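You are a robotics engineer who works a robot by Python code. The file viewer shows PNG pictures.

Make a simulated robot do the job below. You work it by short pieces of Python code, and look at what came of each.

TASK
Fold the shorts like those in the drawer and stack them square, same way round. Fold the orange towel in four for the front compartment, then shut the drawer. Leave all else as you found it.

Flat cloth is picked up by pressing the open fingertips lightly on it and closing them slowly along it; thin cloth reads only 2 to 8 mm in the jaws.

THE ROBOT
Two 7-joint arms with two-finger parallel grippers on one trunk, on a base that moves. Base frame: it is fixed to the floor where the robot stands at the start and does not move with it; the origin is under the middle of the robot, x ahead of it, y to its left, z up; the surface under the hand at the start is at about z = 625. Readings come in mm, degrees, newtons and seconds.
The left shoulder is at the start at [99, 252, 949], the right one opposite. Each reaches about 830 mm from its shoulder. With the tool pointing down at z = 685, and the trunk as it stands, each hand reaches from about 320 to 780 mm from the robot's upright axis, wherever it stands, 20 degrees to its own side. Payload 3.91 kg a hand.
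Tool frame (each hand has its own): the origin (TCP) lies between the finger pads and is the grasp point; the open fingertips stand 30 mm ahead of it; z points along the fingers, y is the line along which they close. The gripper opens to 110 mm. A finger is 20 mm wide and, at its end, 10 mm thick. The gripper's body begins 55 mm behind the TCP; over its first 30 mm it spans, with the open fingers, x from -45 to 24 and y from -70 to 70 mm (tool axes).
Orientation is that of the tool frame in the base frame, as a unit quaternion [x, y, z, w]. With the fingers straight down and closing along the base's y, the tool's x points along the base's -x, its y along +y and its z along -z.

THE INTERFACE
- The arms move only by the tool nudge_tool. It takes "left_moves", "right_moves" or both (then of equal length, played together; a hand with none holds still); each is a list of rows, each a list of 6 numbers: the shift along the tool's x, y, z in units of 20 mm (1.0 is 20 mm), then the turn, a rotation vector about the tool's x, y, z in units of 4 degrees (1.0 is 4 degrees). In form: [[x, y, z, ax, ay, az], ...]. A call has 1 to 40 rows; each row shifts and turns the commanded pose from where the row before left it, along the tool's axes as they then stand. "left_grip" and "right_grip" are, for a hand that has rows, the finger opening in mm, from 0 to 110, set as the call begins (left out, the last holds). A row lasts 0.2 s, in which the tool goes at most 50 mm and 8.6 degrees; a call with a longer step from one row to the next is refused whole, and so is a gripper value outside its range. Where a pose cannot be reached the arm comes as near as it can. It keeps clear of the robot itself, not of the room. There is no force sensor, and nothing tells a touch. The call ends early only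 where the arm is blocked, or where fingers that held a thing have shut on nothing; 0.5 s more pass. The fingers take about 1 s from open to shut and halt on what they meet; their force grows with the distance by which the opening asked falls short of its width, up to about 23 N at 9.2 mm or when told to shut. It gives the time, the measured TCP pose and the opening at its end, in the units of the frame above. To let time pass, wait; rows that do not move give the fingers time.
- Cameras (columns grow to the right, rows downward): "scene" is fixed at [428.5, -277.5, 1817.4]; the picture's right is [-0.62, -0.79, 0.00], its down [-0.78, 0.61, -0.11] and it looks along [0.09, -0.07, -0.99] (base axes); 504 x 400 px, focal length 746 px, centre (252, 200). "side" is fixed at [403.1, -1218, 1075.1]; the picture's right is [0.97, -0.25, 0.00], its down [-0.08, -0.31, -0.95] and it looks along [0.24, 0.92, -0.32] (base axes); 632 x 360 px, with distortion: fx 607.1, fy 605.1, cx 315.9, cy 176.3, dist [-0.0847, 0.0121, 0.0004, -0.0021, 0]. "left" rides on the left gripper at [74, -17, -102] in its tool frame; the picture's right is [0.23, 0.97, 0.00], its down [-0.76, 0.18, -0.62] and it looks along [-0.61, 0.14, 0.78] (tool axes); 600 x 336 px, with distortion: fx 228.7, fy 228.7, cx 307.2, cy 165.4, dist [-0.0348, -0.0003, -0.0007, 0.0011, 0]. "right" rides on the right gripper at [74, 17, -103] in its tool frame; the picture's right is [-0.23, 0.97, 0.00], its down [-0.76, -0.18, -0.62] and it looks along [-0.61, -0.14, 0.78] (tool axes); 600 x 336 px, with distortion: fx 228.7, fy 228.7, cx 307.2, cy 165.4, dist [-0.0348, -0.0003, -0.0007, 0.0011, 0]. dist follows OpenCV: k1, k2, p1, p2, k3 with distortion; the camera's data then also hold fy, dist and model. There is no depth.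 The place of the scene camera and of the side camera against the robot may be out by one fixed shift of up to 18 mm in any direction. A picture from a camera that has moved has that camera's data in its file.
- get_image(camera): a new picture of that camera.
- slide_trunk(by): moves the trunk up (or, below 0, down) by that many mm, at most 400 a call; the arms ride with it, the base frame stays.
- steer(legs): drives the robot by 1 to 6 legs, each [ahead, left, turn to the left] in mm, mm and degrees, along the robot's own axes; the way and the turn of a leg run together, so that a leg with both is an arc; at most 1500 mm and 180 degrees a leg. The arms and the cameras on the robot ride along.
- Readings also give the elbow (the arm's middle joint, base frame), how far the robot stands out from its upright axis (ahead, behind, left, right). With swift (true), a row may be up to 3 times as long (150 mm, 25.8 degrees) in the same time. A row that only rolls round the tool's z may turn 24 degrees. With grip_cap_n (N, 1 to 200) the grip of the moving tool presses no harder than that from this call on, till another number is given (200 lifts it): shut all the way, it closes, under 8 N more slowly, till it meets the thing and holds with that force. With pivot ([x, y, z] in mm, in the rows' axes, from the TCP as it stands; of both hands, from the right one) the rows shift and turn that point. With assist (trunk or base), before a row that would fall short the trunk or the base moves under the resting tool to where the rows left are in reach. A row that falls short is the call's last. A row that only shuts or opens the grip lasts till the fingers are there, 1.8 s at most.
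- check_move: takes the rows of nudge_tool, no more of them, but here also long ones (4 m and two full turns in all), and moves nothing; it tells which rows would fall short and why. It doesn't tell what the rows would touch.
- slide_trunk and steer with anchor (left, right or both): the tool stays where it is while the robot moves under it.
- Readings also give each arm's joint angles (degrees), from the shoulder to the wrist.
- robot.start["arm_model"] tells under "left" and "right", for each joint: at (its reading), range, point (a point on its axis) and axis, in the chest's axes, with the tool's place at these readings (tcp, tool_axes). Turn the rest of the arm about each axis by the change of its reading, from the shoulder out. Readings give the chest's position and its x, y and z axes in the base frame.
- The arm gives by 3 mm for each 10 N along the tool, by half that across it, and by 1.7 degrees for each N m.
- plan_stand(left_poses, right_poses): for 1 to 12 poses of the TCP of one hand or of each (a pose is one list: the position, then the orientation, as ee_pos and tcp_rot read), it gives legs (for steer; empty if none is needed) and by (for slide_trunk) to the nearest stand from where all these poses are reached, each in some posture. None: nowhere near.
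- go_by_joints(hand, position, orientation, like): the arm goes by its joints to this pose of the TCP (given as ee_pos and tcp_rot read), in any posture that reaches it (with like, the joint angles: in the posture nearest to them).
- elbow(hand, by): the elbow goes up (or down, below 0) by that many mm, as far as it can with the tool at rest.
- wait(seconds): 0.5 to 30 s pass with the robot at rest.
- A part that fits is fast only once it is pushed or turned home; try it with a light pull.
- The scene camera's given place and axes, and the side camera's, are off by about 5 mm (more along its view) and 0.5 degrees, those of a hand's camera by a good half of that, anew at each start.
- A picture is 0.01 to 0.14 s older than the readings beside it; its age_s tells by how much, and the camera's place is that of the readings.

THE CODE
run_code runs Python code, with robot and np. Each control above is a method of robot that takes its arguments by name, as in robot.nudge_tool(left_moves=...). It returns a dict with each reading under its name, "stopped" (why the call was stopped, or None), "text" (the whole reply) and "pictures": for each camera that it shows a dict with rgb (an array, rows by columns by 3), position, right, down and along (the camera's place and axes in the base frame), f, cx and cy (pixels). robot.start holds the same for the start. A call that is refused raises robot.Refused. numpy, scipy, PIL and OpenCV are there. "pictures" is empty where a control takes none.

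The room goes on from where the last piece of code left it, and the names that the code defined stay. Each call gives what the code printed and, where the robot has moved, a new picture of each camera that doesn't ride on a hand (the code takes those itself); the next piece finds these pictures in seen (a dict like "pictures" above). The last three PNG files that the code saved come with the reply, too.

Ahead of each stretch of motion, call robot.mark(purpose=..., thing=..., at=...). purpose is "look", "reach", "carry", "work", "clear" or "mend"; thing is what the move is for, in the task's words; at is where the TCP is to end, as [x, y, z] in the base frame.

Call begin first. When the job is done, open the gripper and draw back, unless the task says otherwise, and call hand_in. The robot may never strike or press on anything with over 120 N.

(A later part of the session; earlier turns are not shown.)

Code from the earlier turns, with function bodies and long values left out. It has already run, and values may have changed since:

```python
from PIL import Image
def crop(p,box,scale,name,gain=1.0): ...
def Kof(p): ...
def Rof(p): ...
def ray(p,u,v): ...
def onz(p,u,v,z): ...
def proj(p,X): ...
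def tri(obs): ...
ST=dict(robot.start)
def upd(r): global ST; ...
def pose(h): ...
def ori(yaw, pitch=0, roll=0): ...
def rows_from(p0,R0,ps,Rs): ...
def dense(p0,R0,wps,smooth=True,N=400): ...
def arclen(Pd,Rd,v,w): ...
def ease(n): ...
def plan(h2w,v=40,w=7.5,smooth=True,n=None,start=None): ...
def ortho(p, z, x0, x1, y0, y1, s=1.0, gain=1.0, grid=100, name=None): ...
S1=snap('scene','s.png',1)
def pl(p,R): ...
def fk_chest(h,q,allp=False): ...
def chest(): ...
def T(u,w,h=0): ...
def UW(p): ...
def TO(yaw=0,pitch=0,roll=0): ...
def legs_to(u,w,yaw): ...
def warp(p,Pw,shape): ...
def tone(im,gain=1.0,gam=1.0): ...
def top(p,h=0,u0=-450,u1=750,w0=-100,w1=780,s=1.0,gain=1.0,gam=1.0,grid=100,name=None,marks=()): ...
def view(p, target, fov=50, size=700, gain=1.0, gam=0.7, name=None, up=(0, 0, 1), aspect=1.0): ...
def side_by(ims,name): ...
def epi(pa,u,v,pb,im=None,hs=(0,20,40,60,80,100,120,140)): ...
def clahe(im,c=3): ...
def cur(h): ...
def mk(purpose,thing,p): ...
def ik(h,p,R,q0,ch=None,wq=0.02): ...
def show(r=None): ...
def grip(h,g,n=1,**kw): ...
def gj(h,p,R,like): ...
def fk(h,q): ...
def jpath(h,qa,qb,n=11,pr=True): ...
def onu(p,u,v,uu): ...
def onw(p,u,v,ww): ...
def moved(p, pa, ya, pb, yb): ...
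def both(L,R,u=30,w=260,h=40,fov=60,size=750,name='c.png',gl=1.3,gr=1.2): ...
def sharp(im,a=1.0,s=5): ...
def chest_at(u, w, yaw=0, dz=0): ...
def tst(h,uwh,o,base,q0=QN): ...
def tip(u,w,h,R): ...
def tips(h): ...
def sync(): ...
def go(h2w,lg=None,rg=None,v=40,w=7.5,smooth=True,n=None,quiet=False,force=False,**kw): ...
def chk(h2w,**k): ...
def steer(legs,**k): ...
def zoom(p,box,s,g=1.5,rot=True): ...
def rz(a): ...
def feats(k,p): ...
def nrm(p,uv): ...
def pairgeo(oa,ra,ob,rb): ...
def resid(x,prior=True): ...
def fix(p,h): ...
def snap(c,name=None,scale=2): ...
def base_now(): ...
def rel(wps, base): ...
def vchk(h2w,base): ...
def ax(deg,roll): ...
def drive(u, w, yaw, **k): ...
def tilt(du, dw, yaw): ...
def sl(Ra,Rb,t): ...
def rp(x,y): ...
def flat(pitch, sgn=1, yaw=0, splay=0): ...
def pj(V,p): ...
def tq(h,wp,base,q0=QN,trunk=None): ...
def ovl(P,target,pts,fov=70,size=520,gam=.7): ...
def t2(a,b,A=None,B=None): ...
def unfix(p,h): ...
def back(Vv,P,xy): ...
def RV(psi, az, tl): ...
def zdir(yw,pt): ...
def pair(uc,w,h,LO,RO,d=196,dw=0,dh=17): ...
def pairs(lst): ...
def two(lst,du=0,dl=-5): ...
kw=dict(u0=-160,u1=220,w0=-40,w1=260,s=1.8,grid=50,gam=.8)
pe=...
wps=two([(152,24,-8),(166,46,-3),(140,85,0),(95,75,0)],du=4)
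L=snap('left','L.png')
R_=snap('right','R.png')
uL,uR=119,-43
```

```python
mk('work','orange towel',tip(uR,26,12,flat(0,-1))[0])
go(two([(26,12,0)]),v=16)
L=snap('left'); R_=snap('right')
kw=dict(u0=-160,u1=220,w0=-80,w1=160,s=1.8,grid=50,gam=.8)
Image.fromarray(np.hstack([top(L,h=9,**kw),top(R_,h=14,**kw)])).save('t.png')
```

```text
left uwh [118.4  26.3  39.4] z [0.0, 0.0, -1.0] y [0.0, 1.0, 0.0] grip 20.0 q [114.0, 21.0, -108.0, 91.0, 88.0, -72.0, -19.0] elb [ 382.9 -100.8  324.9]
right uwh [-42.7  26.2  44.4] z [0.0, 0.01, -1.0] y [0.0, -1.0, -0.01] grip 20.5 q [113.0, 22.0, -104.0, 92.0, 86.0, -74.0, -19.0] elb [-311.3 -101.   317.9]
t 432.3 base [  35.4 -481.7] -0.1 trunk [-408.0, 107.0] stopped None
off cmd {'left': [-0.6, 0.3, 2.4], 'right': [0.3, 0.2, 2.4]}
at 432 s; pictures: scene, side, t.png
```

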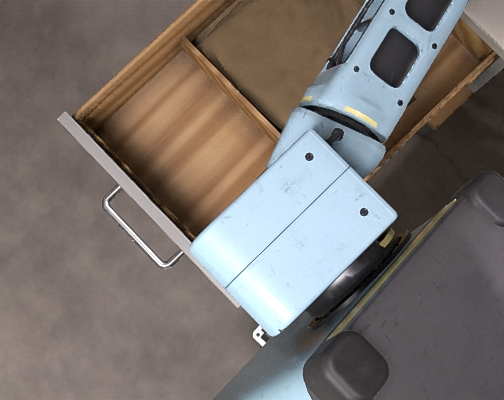

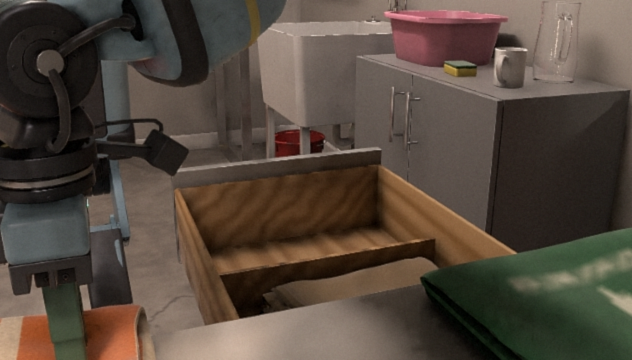

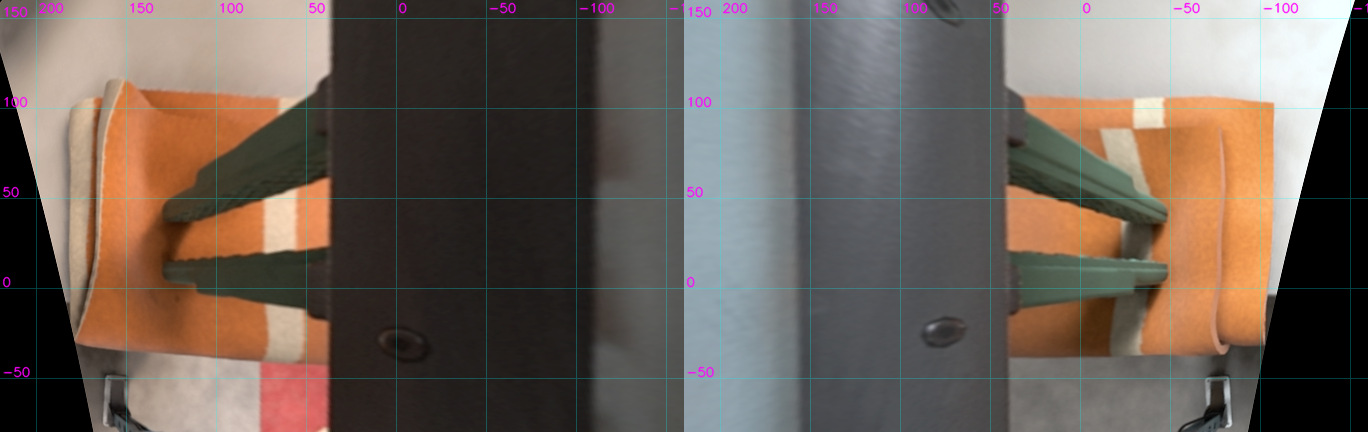

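```python
mk('reach','orange towel',tip(uR,-3,14,flat(56,-1))[0])
go(two([(27,50,2)]),v=20,quiet=True)
wps=two([(-22,70,25),(-60,44,51),(-44,14,56),(-5,11,56)])
chk(wps,v=28); go(wps,v=28,lg=80,rg=80)
L=snap('left'); R_=snap('right')
a=ovl(L,T(uL-10,-20,0),[],size=420); b=ovl(R_,T(uR+10,-20,5),[],size=420)
Image.fromarray(np.hstack([a,b])).save('v.png')
```

```text
11 rows: every row is in reach
left uwh [119.1 -30.4  22.7] z [-0.0, 0.83, -0.56] y [0.0, 0.56, 0.83] grip 79.5 q [112.0, 15.0, -131.0, 123.0, 13.0, -92.0, 41.0] elb [356.6 -96.6 303. ]
right uwh [-43.4 -30.2  27.7] z [0.0, 0.83, -0.56] y [0.0, -0.56, -0.83] grip 79.8 q [112.0, 17.0, -129.0, 124.0, 13.0, -92.0, 39.0] elb [-287.7  -96.6  300. ]
t 435.9 base [  35.4 -481.7] -0.1 trunk [-408.0, 107.0] stopped None
off cmd {'left': [0.1, -0.6, -0.1], 'right': [-0.4, -0.4, -0.1]}
at 436 s; pictures: scene, side, v.png
```

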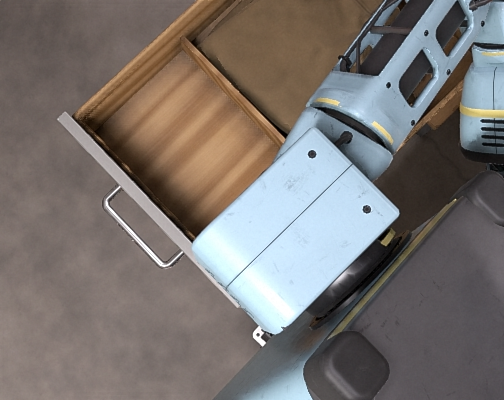

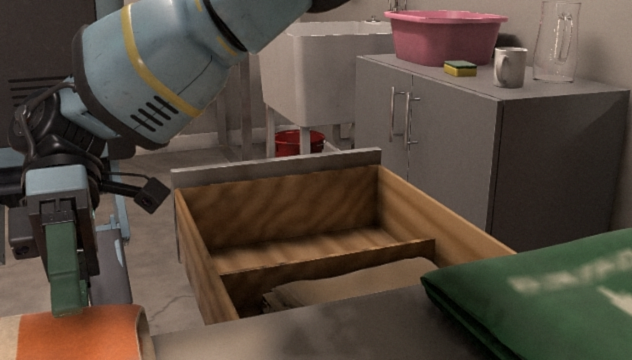

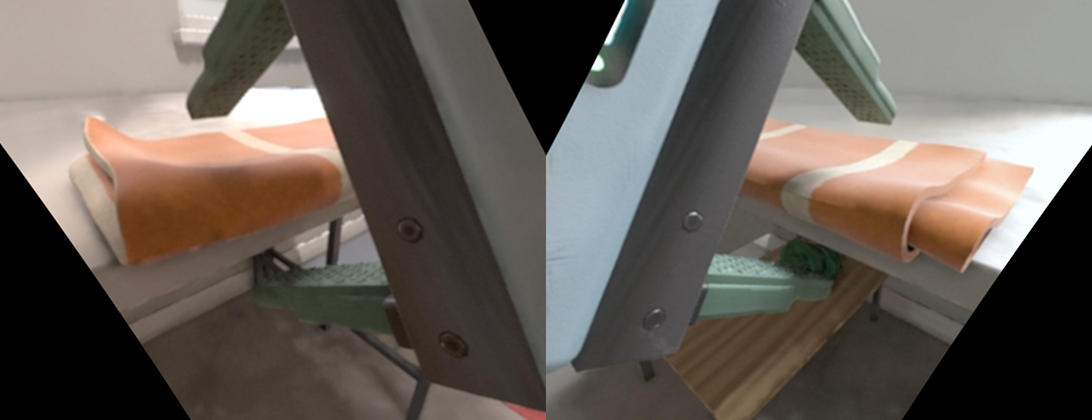

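```python
go(two([(-1,17,56)]),lg=0,rg=0,n=5)
mk('carry','orange towel',tip(375,-378,-148,flat(-22,-1))[0])
wps=two([(5,80,38),(15,150,15)])
chk(wps,v=26); go(wps,v=26)
L=snap('left','L.png'); R_=snap('right','R.png')
DU=455-38
for base in [(455,-860,0),(455,-900,0)]:
    vchk(two([(base[1]+497,150,15),(-430,40,0),(-458,-62,-12),(-420,-112,-20),(-378,-148,-22),(-345,-100,-15),(-350,60,0)],du=DU),base)
```

```text
left uwh [118.7 -27.   28.8] z [-0.0, 0.83, -0.56] y [0.0, 0.56, 0.83] grip 10.0 q [113.0, 16.0, -130.0, 123.0, 14.0, -91.0, 40.0] elb [358.7 -96.3 308.2]
right uwh [-42.7 -27.1  33.3] z [0.0, 0.83, -0.56] y [0.0, -0.56, -0.83] grip 9.5 q [112.0, 17.0, -128.0, 124.0, 14.0, -92.0, 38.0] elb [-288.6  -96.7  303.9]
t 438.3 base [  35.4 -481.7] -0.1 trunk [-408.0, 107.0] stopped None
off cmd {'left': [-0.3, -1.2, 0.0], 'right': [0.3, -1.2, -0.5]}
8 rows: every row is in reach
left uwh [118.5   5.9 174. ] z [0.0, 0.26, -0.97] y [-0.0, 0.97, 0.26] grip 10.0 q [134.0, 26.0, -108.0, 111.0, 86.0, -74.0, -5.0] elb [ 408.5 -121.4  427.9]
right uwh [-43.2   6.2 178.8] z [-0.0, 0.26, -0.97] y [-0.0, -0.97, -0.26] grip 9.2 q [133.0, 26.0, -106.0, 111.0, 86.0, -75.0, -5.0] elb [-334.8 -119.3  427. ]
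t 440.5 base [  35.4 -481.7] -0.1 trunk [-408.0, 107.0] stopped None
off cmd {'left': [-0.5, -1.3, 0.0], 'right': [-0.2, -1.1, -0.2]}
(455, -860, 0) 14 every row is in reach
(455, -900, 0) 14 every row is in reach
at 441 s; pictures: scene, side, L.png, R.png
```

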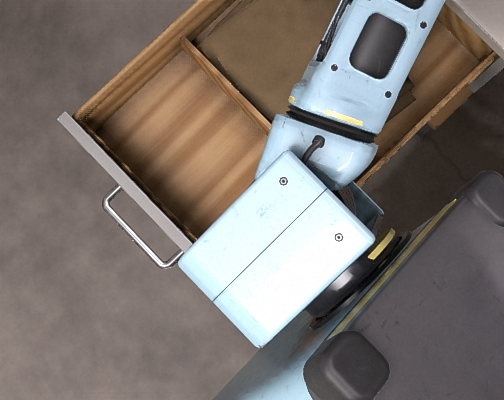

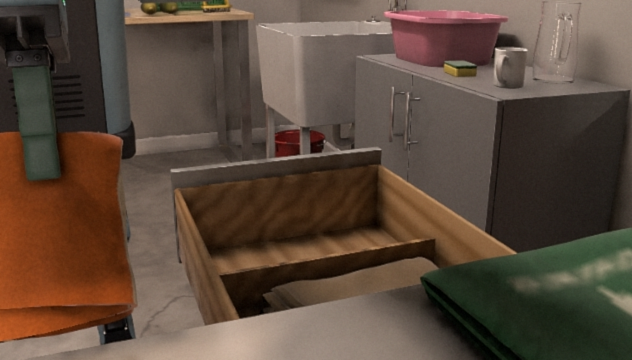

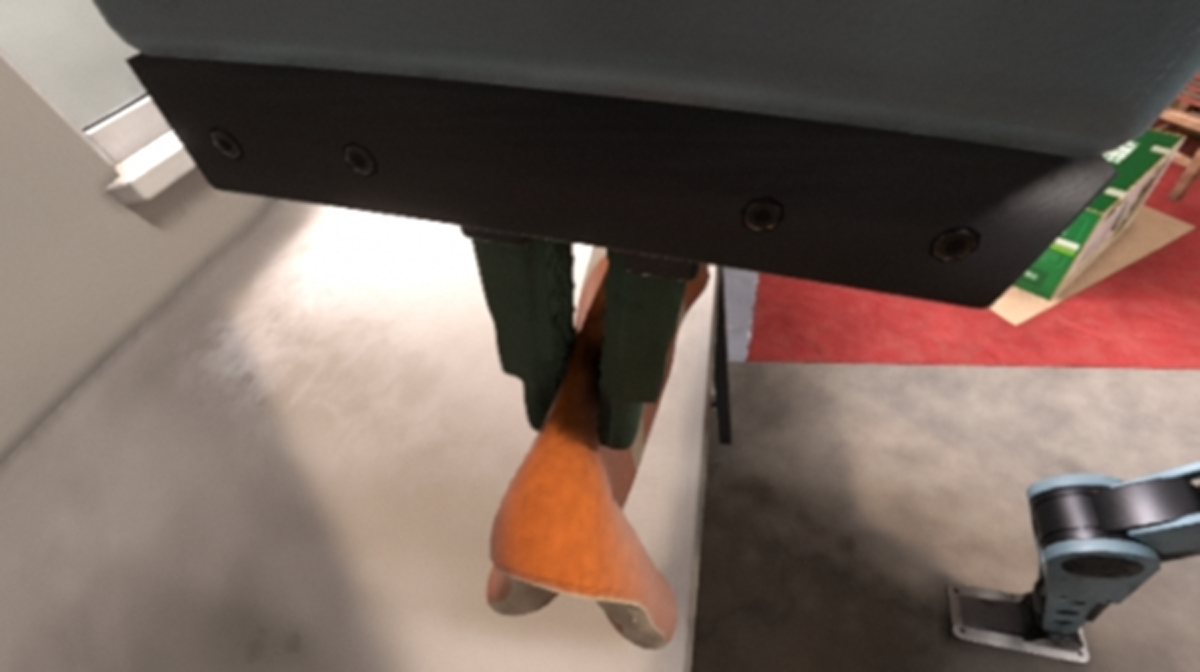

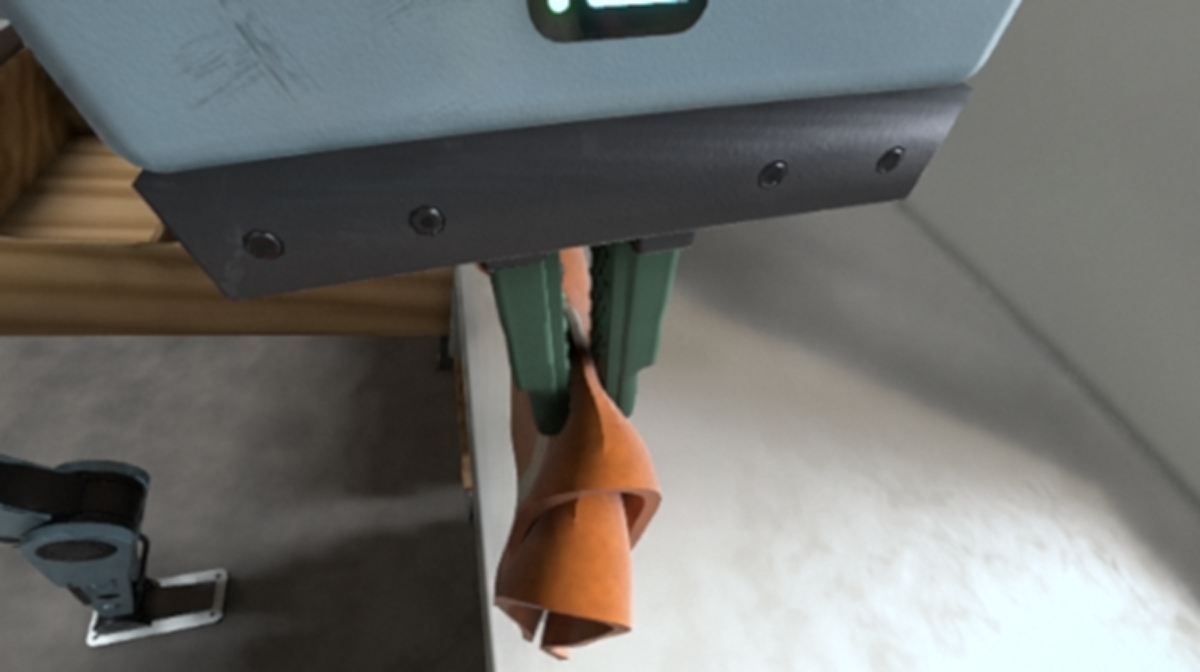

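```python
steer([[-370,25,0],[0,400,0]])
L=snap('left','L.png'); R_=snap('right','R.png'); Sd=snap('side','Sd.png')
```

```text
left uwh [ 544.9 -365.2  173.8] z [0.0, 0.26, -0.97] y [0.01, 0.97, 0.26] grip 10.0 q [133.0, 26.0, -108.0, 110.0, 86.0, -74.0, -6.0] elb [ 832.2 -496.5  428. ]
right uwh [ 383.4 -363.5  178.9] z [0.01, 0.26, -0.97] y [-0.01, -0.97, -0.26] grip 9.2 q [133.0, 26.0, -106.0, 110.0, 86.0, -75.0, -5.0] elb [  88.7 -486.5  425.9]
t 448.2 base [ 458.2 -850.6] 0.6 trunk [-408.0, 106.0] stopped None
at 449 s; pictures: scene, side, L.png, R.png, Sd.png
```

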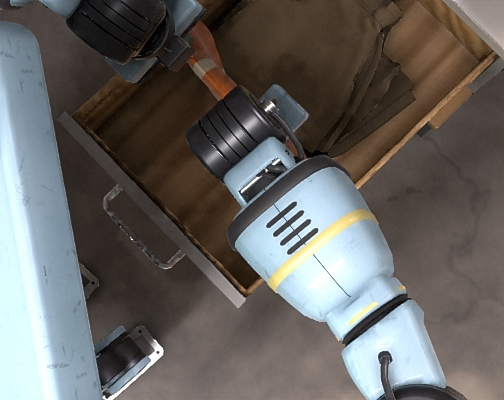

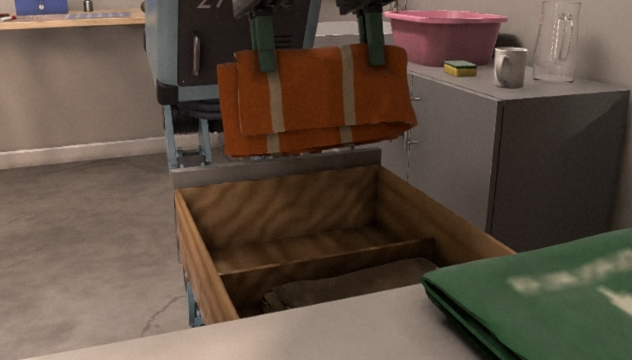

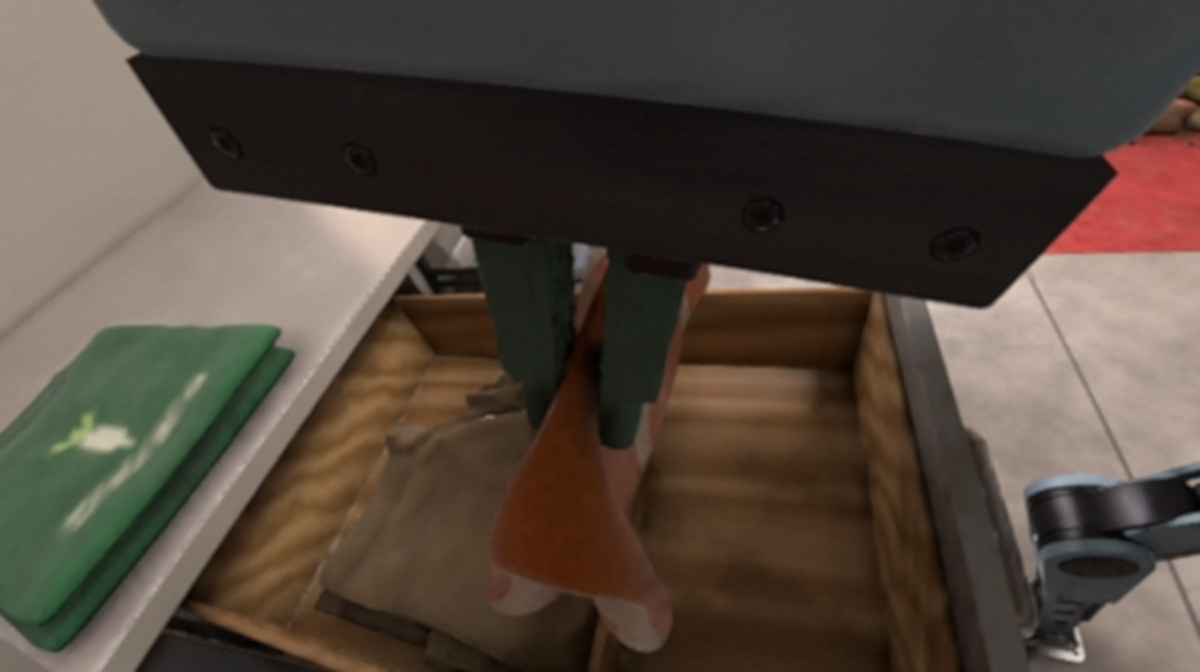

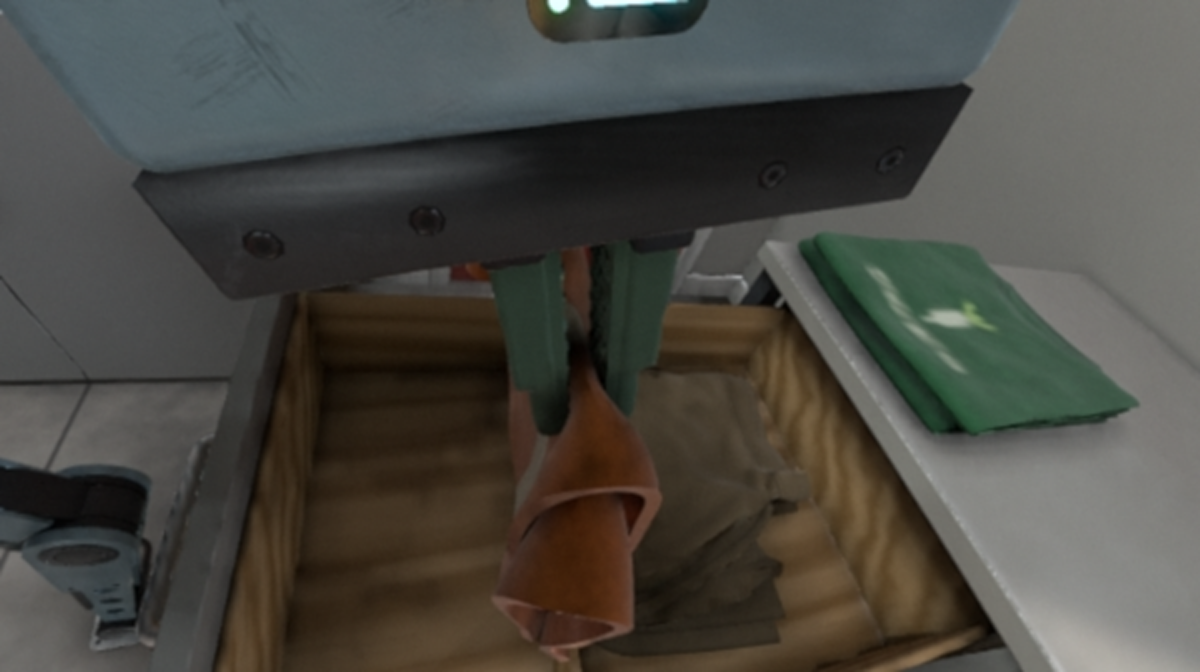

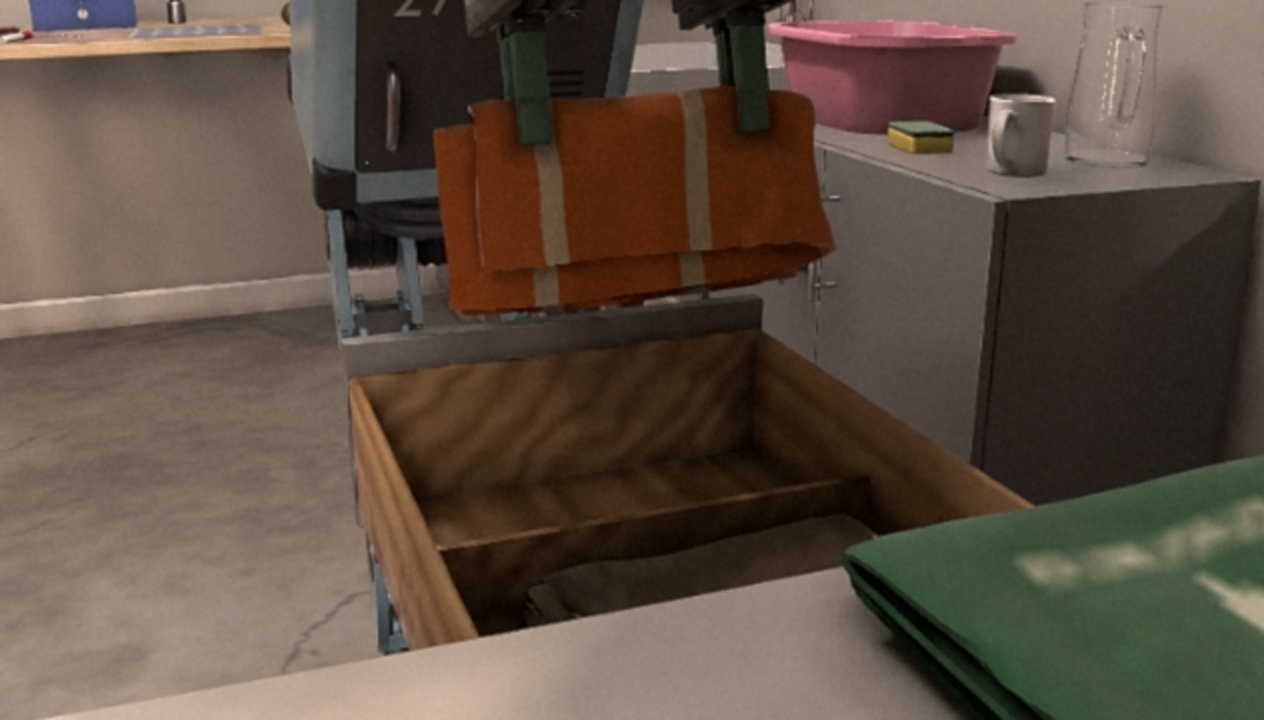

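```python
kw=dict(u0=230,u1=690,w0=-600,w1=-250,s=1.5,grid=50,gam=.5)
Image.fromarray(np.vstack([np.hstack([top(P,h=hh+dz,**kw) for P,dz in ((L,-5),(R_,0))]) for hh in (-52,-178)])).save('t.png')
print(UW(np.array(L['position'])),UW(np.array(R_['position'])))
for xy in [(436,130),(455,310),(812,100),(833,248),(795,275)]: print(xy,np.round(onw(Sd,xy[0]/2,xy[1]/2,-340)))
```

```text
[ 617.6 -408.8  268. ] [ 306.8 -407.   274.3]
(436, 130) [ 316. -340.  157.]
(455, 310) [ 322. -340.   34.]
(812, 100) [ 589. -340.  165.]
(833, 248) [ 613. -340.   53.]
(795, 275) [ 581. -340.   34.]
at 449 s; pictures: t.png
```

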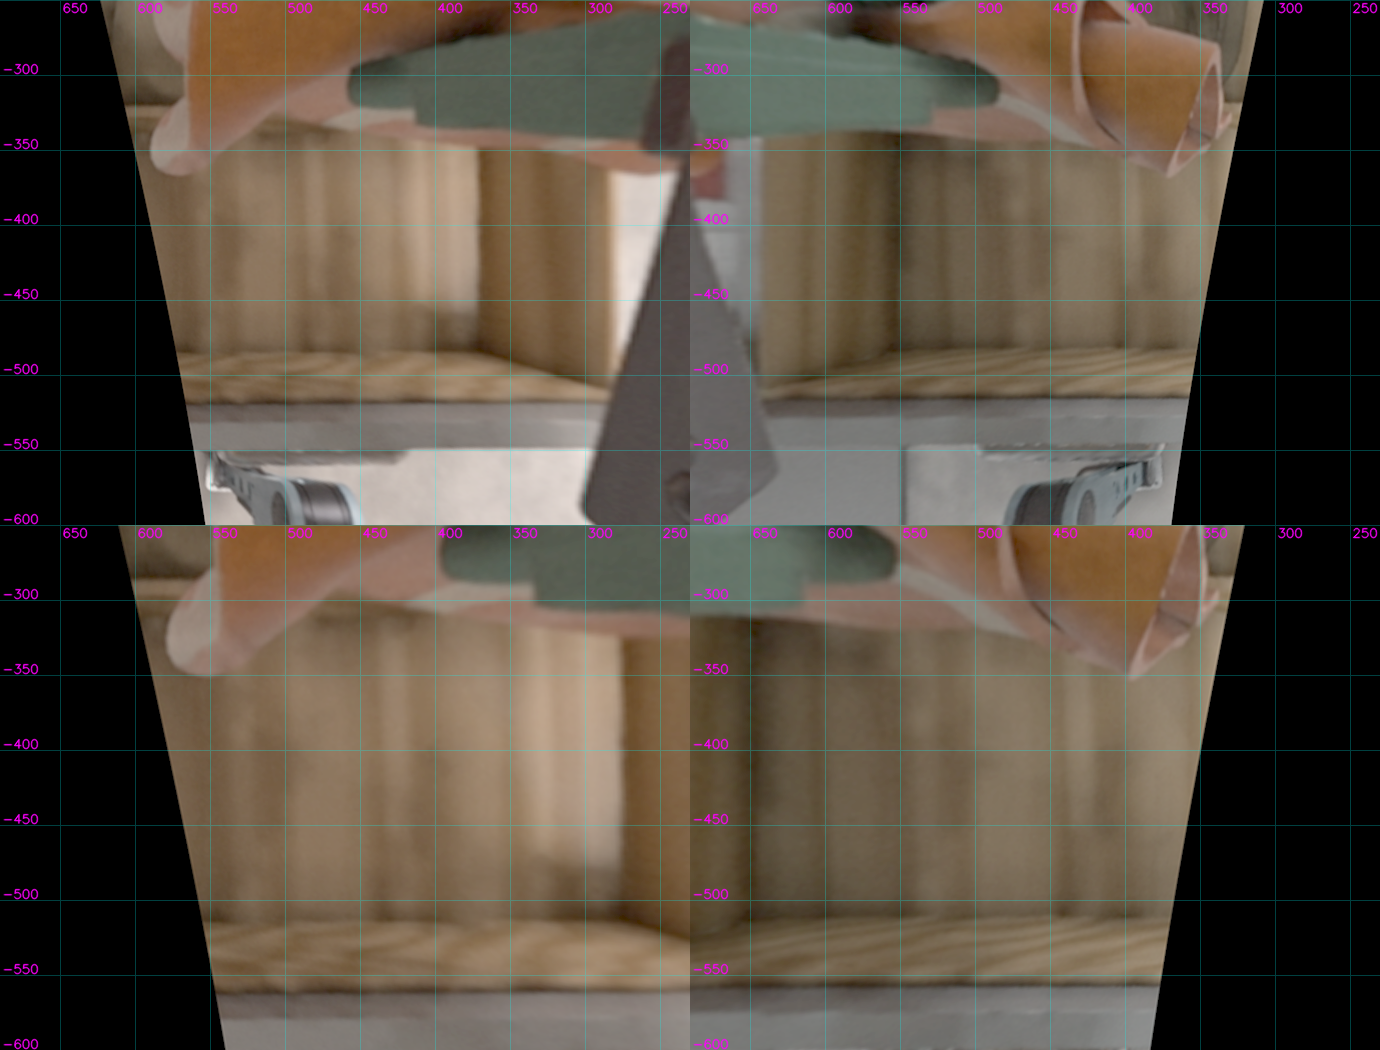

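```python
DU=461-38
wps=two([(-366,30,30),(-364,-58,39)],du=DU)
chk({h:wps[h]+two([(-387,-87,27),(-412,-116,8),(-431,-142,-5)],du=DU)[h] for h in wps},v=22)
mk('carry','orange towel',tip(uR+DU,-431,-142,flat(-5,-1))[0])
go(wps,v=24)
L=snap('left'); R_=snap('right'); Sd=snap('side','Sd.png')
a=ovl(L,T(540,-350,-120),[],fov=80,gam=.5); b=ovl(R_,T(380,-350,-120),[],fov=80,gam=.5)
Image.fromarray(np.hstack([a,b])).save('v.png')
```

```text
18 rows: every row is in reach
left uwh [ 541.1 -382.5  -39.9] z [-0.0, 0.62, -0.78] y [-0.0, 0.78, 0.62] grip 9.8 q [109.0, 18.0, -127.0, 111.0, 26.0, -71.0, 30.0] elb [ 793.2 -477.3  285.9]
right uwh [ 379.4 -382.7  -34.5] z [-0.0, 0.62, -0.78] y [0.0, -0.78, -0.62] grip 9.2 q [109.0, 19.0, -126.0, 112.0, 27.0, -74.0, 30.0] elb [ 124.9 -468.8  284.9]
t 452.1 base [ 458.  -850.7] 0.6 trunk [-408.0, 106.0] stopped None
off cmd {'left': [-0.9, 0.4, -0.2], 'right': [-0.6, 0.2, 0.2]}
at 452 s; pictures: scene, side, Sd.png, v.png
```

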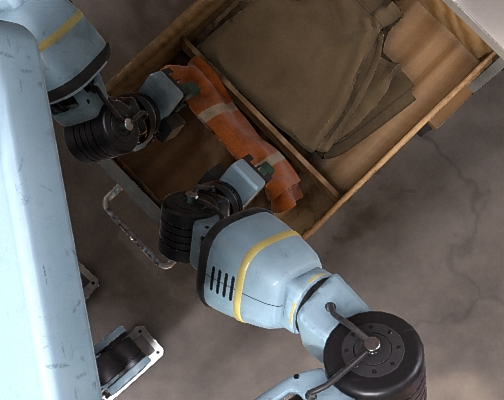

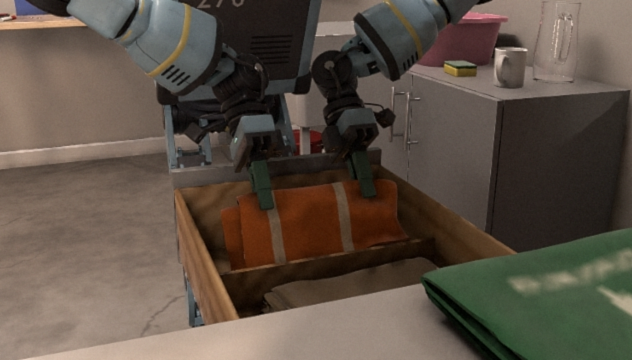

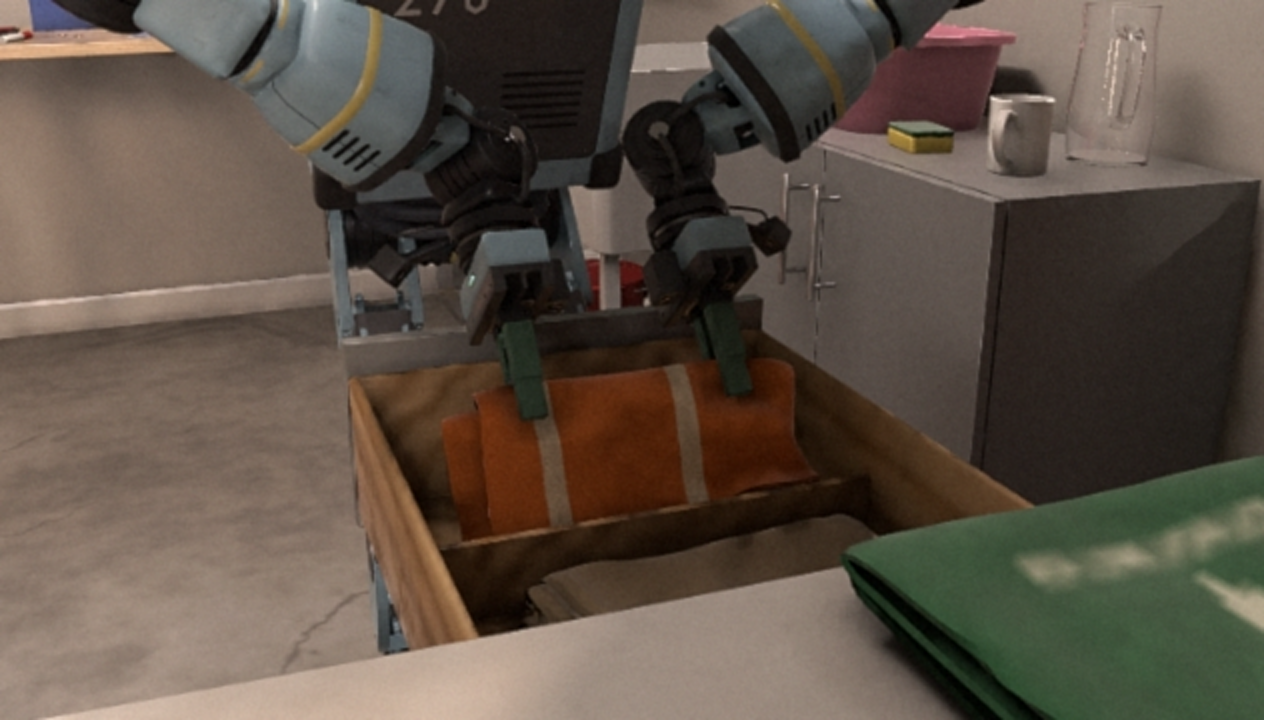

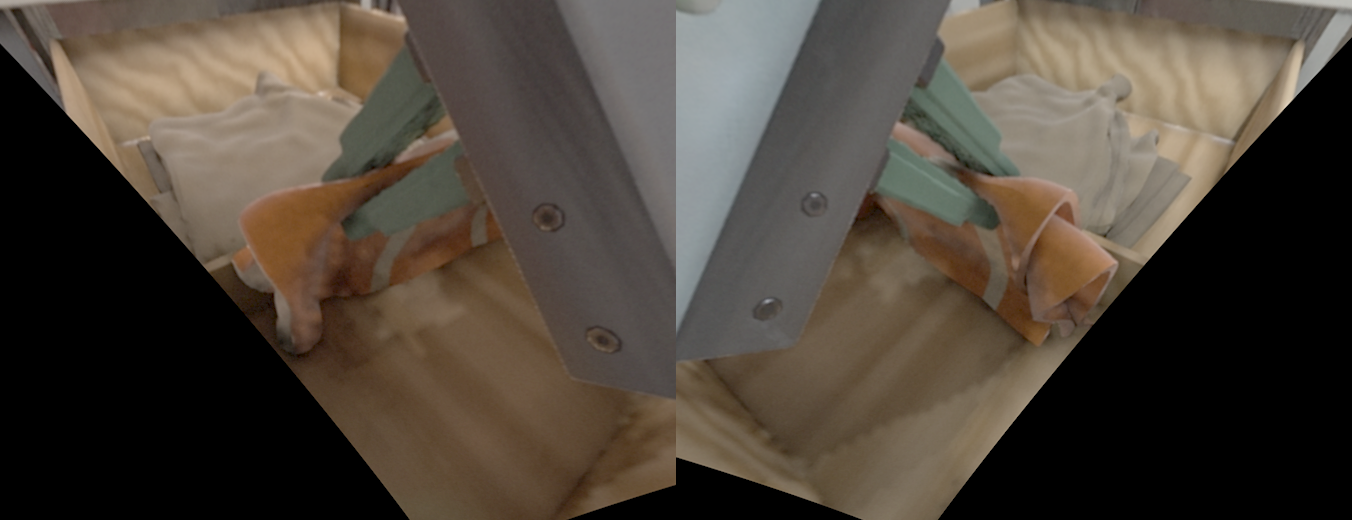

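```python
wps=two([(-385,-72,34),(-404,-92,18),(-418,-116,5),(-428,-138,-5)],du=DU)
chk(wps,v=14,w=5); go(wps,v=14,w=5)
L=snap('left','L.png'); R_=snap('right','R.png'); S=snap('scene')
kw=dict(u0=260,u1=660,w0=-530,w1=-280,s=1.7,grid=50,gam=.5)
Image.fromarray(np.hstack([top(L,h=-172,**kw),top(R_,h=-168,**kw)])).save('t.png')
```

```text
11 rows: every row is in reach
left uwh [ 540.4 -424.8 -113.2] z [0.0, -0.08, -1.0] y [-0.0, 1.0, -0.08] grip 9.8 q [104.0, 16.0, -123.0, 89.0, 82.0, -55.0, -13.0] elb [ 778.2 -478.9  259.9]
right uwh [ 379.5 -425.3 -108. ] z [0.0, -0.08, -1.0] y [-0.0, -1.0, 0.08] grip 9.0 q [104.0, 17.0, -122.0, 91.0, 81.0, -56.0, -10.0] elb [ 135.4 -471.8  260.1]
t 457.7 base [ 458.  -850.7] 0.6 trunk [-408.0, 106.0] stopped None
off cmd {'left': [-1.6, 0.6, -0.1], 'right': [-0.5, 0.1, 0.1]}
at 458 s; pictures: scene, side, L.png, R.png, t.png
```

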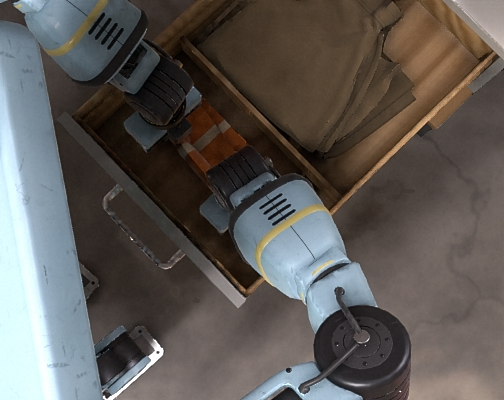

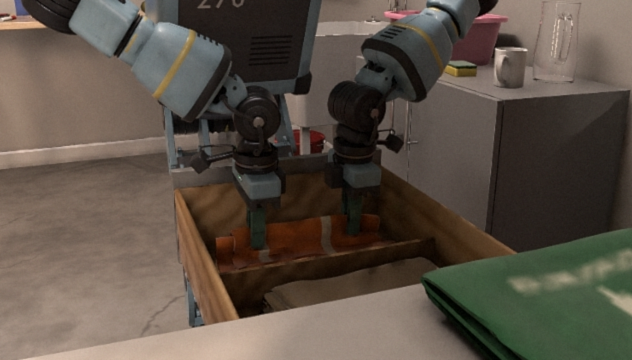

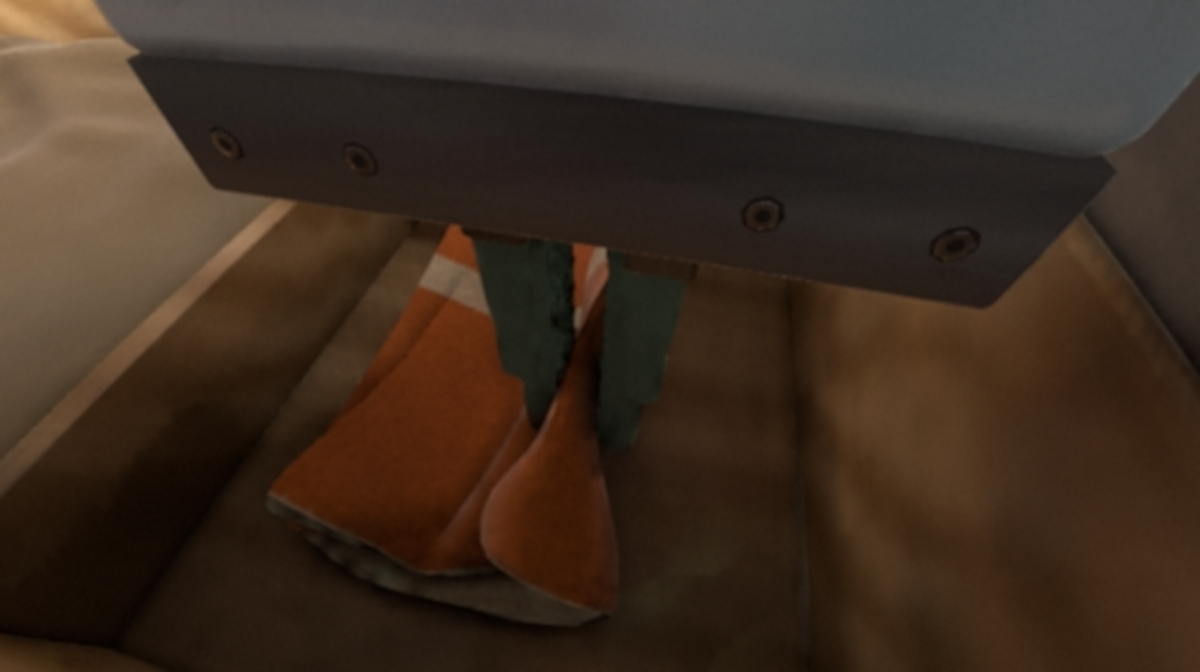

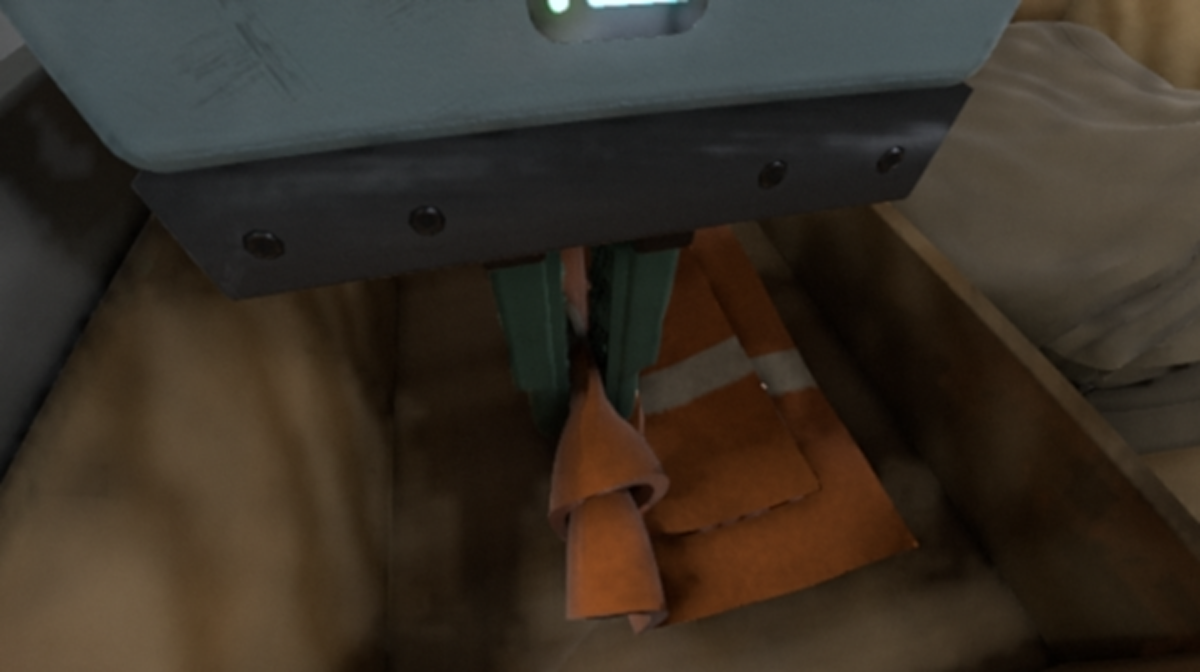

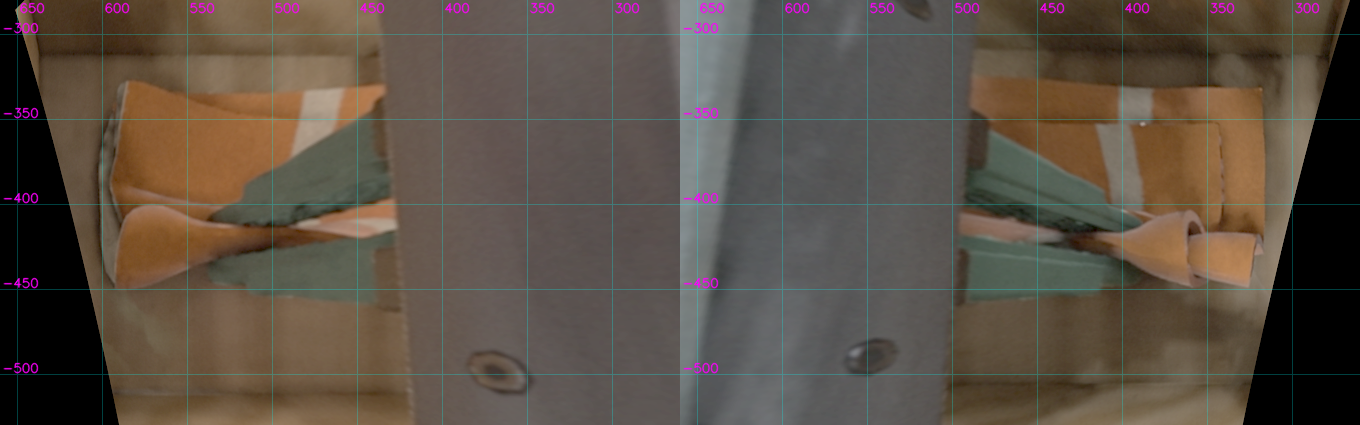

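```python
print(DU,uL,uR)
print(base_now())
print(tips('left'),tips('right'))
```

```text
423 119 -43
(np.float64(458.01024891950095), np.float64(-850.6700076320411), 0.6000000000000085)
[ 540.4 -427.2 -143.1] [ 379.6 -427.6 -137.9]
at 458 s; pictures: none, as the robot has not moved
```

```python
pth=two([(-438,-112,-6),(-452,-50,-2),(-478,60,10)],du=DU)
mk('clear','orange towel',pth['right'][-1][0])
grip(['left','right'],26,n=2)
go(pth,v=25)
s=snap('scene','s.png'); snap('right','r.png'); snap('left','l.png')
```

```text
grip [25.8, 26.0] None
left uwh [ 541.4 -482.6   84.5] z [0.0, 0.18, -0.98] y [-0.0, 0.98, 0.18] grip 25.8 q [128.0, 24.0, -116.0, 128.0, 75.0, -69.0, 16.0] elb [ 821.5 -485.5  396.8]
right uwh [ 378.9 -483.2   89.4] z [0.0, 0.18, -0.98] y [-0.0, -0.98, -0.18] grip 26.0 q [127.0, 24.0, -115.0, 129.0, 75.0, -71.0, 18.0] elb [  95.6 -477.   394. ]
t 461.1 base [ 458.  -850.7] 0.6 trunk [-408.0, 106.0] stopped None
off cmd {'left': [-0.6, 0.7, -0.0], 'right': [-1.1, 0.0, -0.1]}
at 461 s; pictures: scene, side, s.png, r.png, l.png
```

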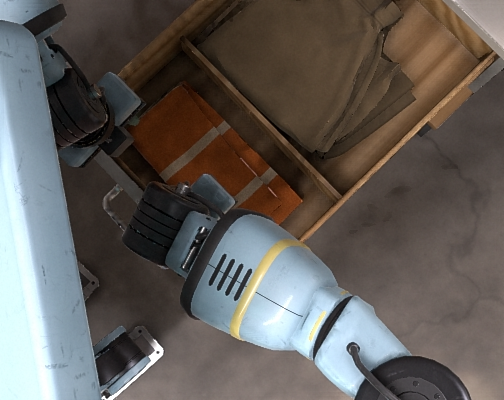

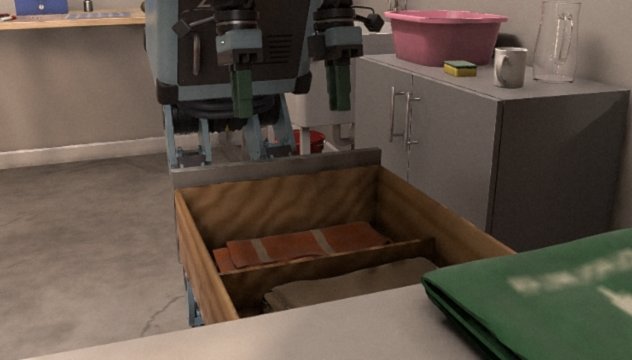

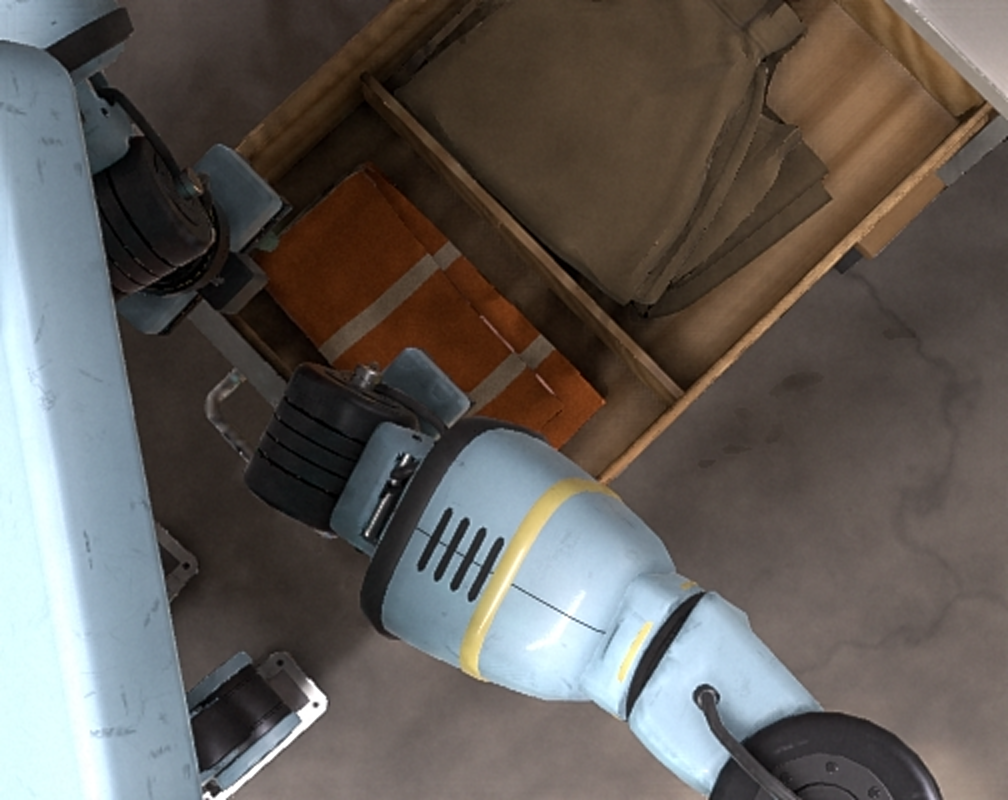

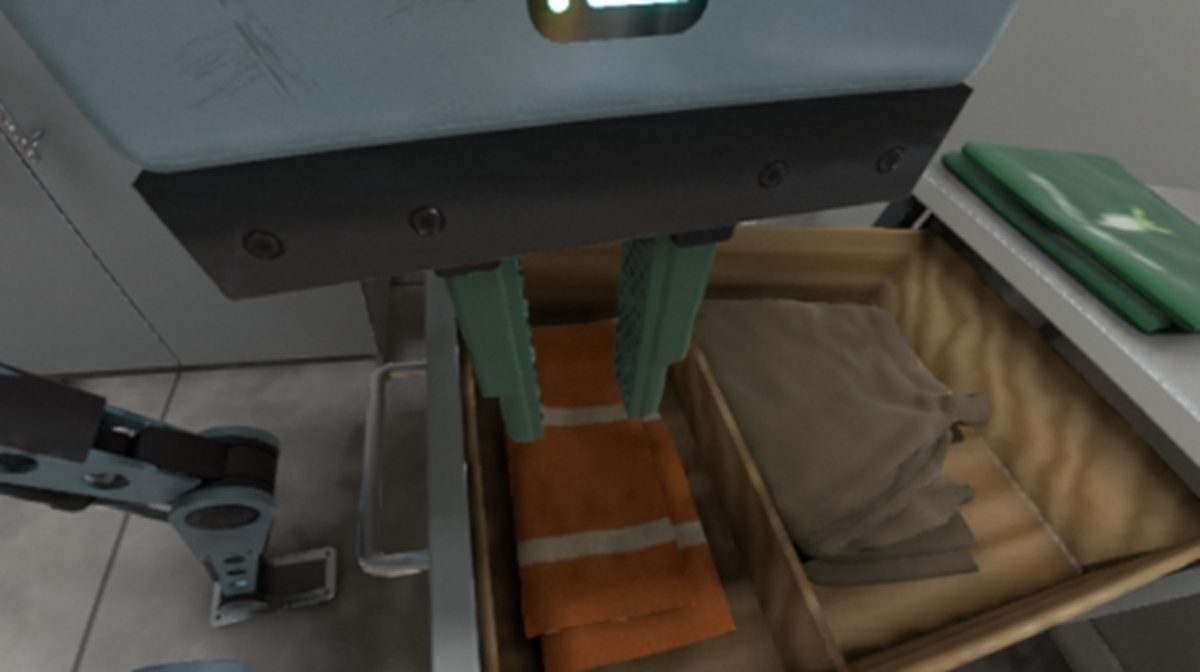

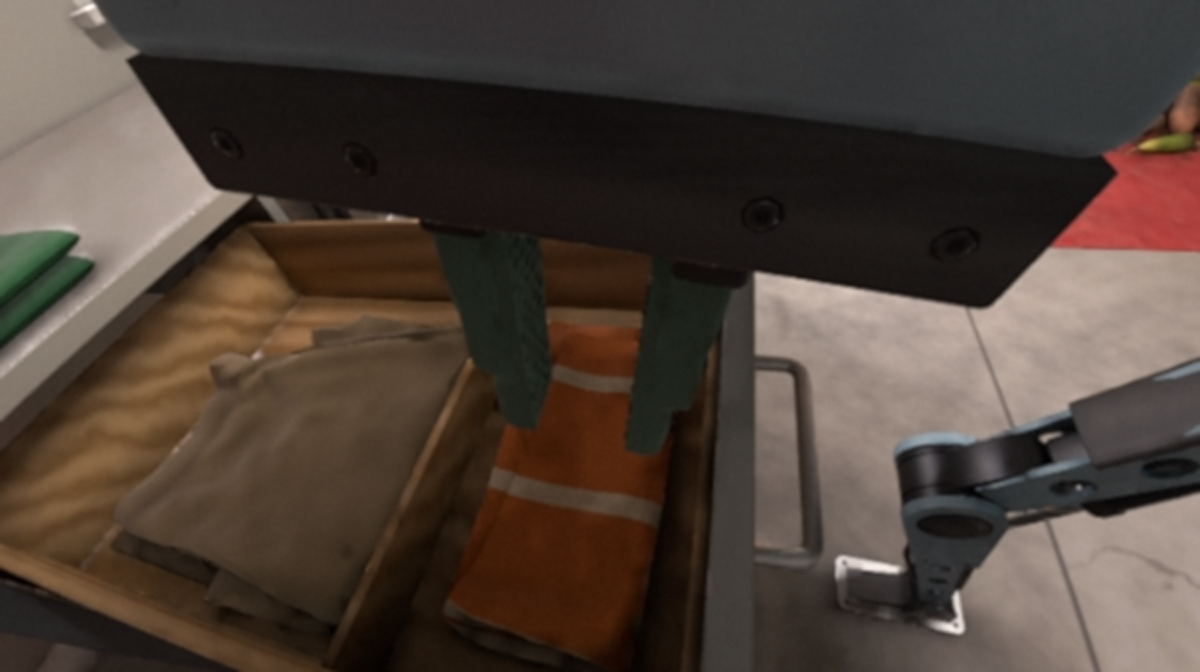

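```python
s=snap('scene'); r=snap('right'); l=snap('left'); sd=snap('side')
a=top(s,-165,230,700,-620,30,s=1.2,gam=.65,grid=50)
b=top(r,-165,230,700,-620,30,s=1.2,gam=.65,grid=50)
Image.fromarray(np.hstack([a,b])).save('a.png')
a=top(l,-165,230,700,-620,30,s=1.2,gam=.65,grid=50)
b=top(S1,-165,230,700,-620,30,s=1.2,gam=.65,grid=50)
Image.fromarray(np.hstack([a,b])).save('b.png')
view(sd,T(460,-350,-140),fov=22,size=600,aspect=1.6,name='c.png')
print(ST.keys())
```

```text
dict_keys(['stopped', 'text', 'time', 'left_ee_pos', 'left_tcp_rot', 'left_grip_width', 'left_joint angles', 'left_elbow', 'right_ee_pos', 'right_tcp_rot', 'right_grip_width', 'right_joint angles', 'right_elbow', 'trunk travel left (down, up)', 'robot x, y, heading', 'stands out', 'chest position', 'chest axes', 'pictures', 'arm_model', "right joints allow a turn about the tool's z of", "left joints allow a turn about the tool's z of", 'right hand out of reach, approached as far as the arm can', 'stopped in row 12 (left hand)', 'stopped in leg 2'])
at 461 s; pictures: a.png, b.png, c.png
```

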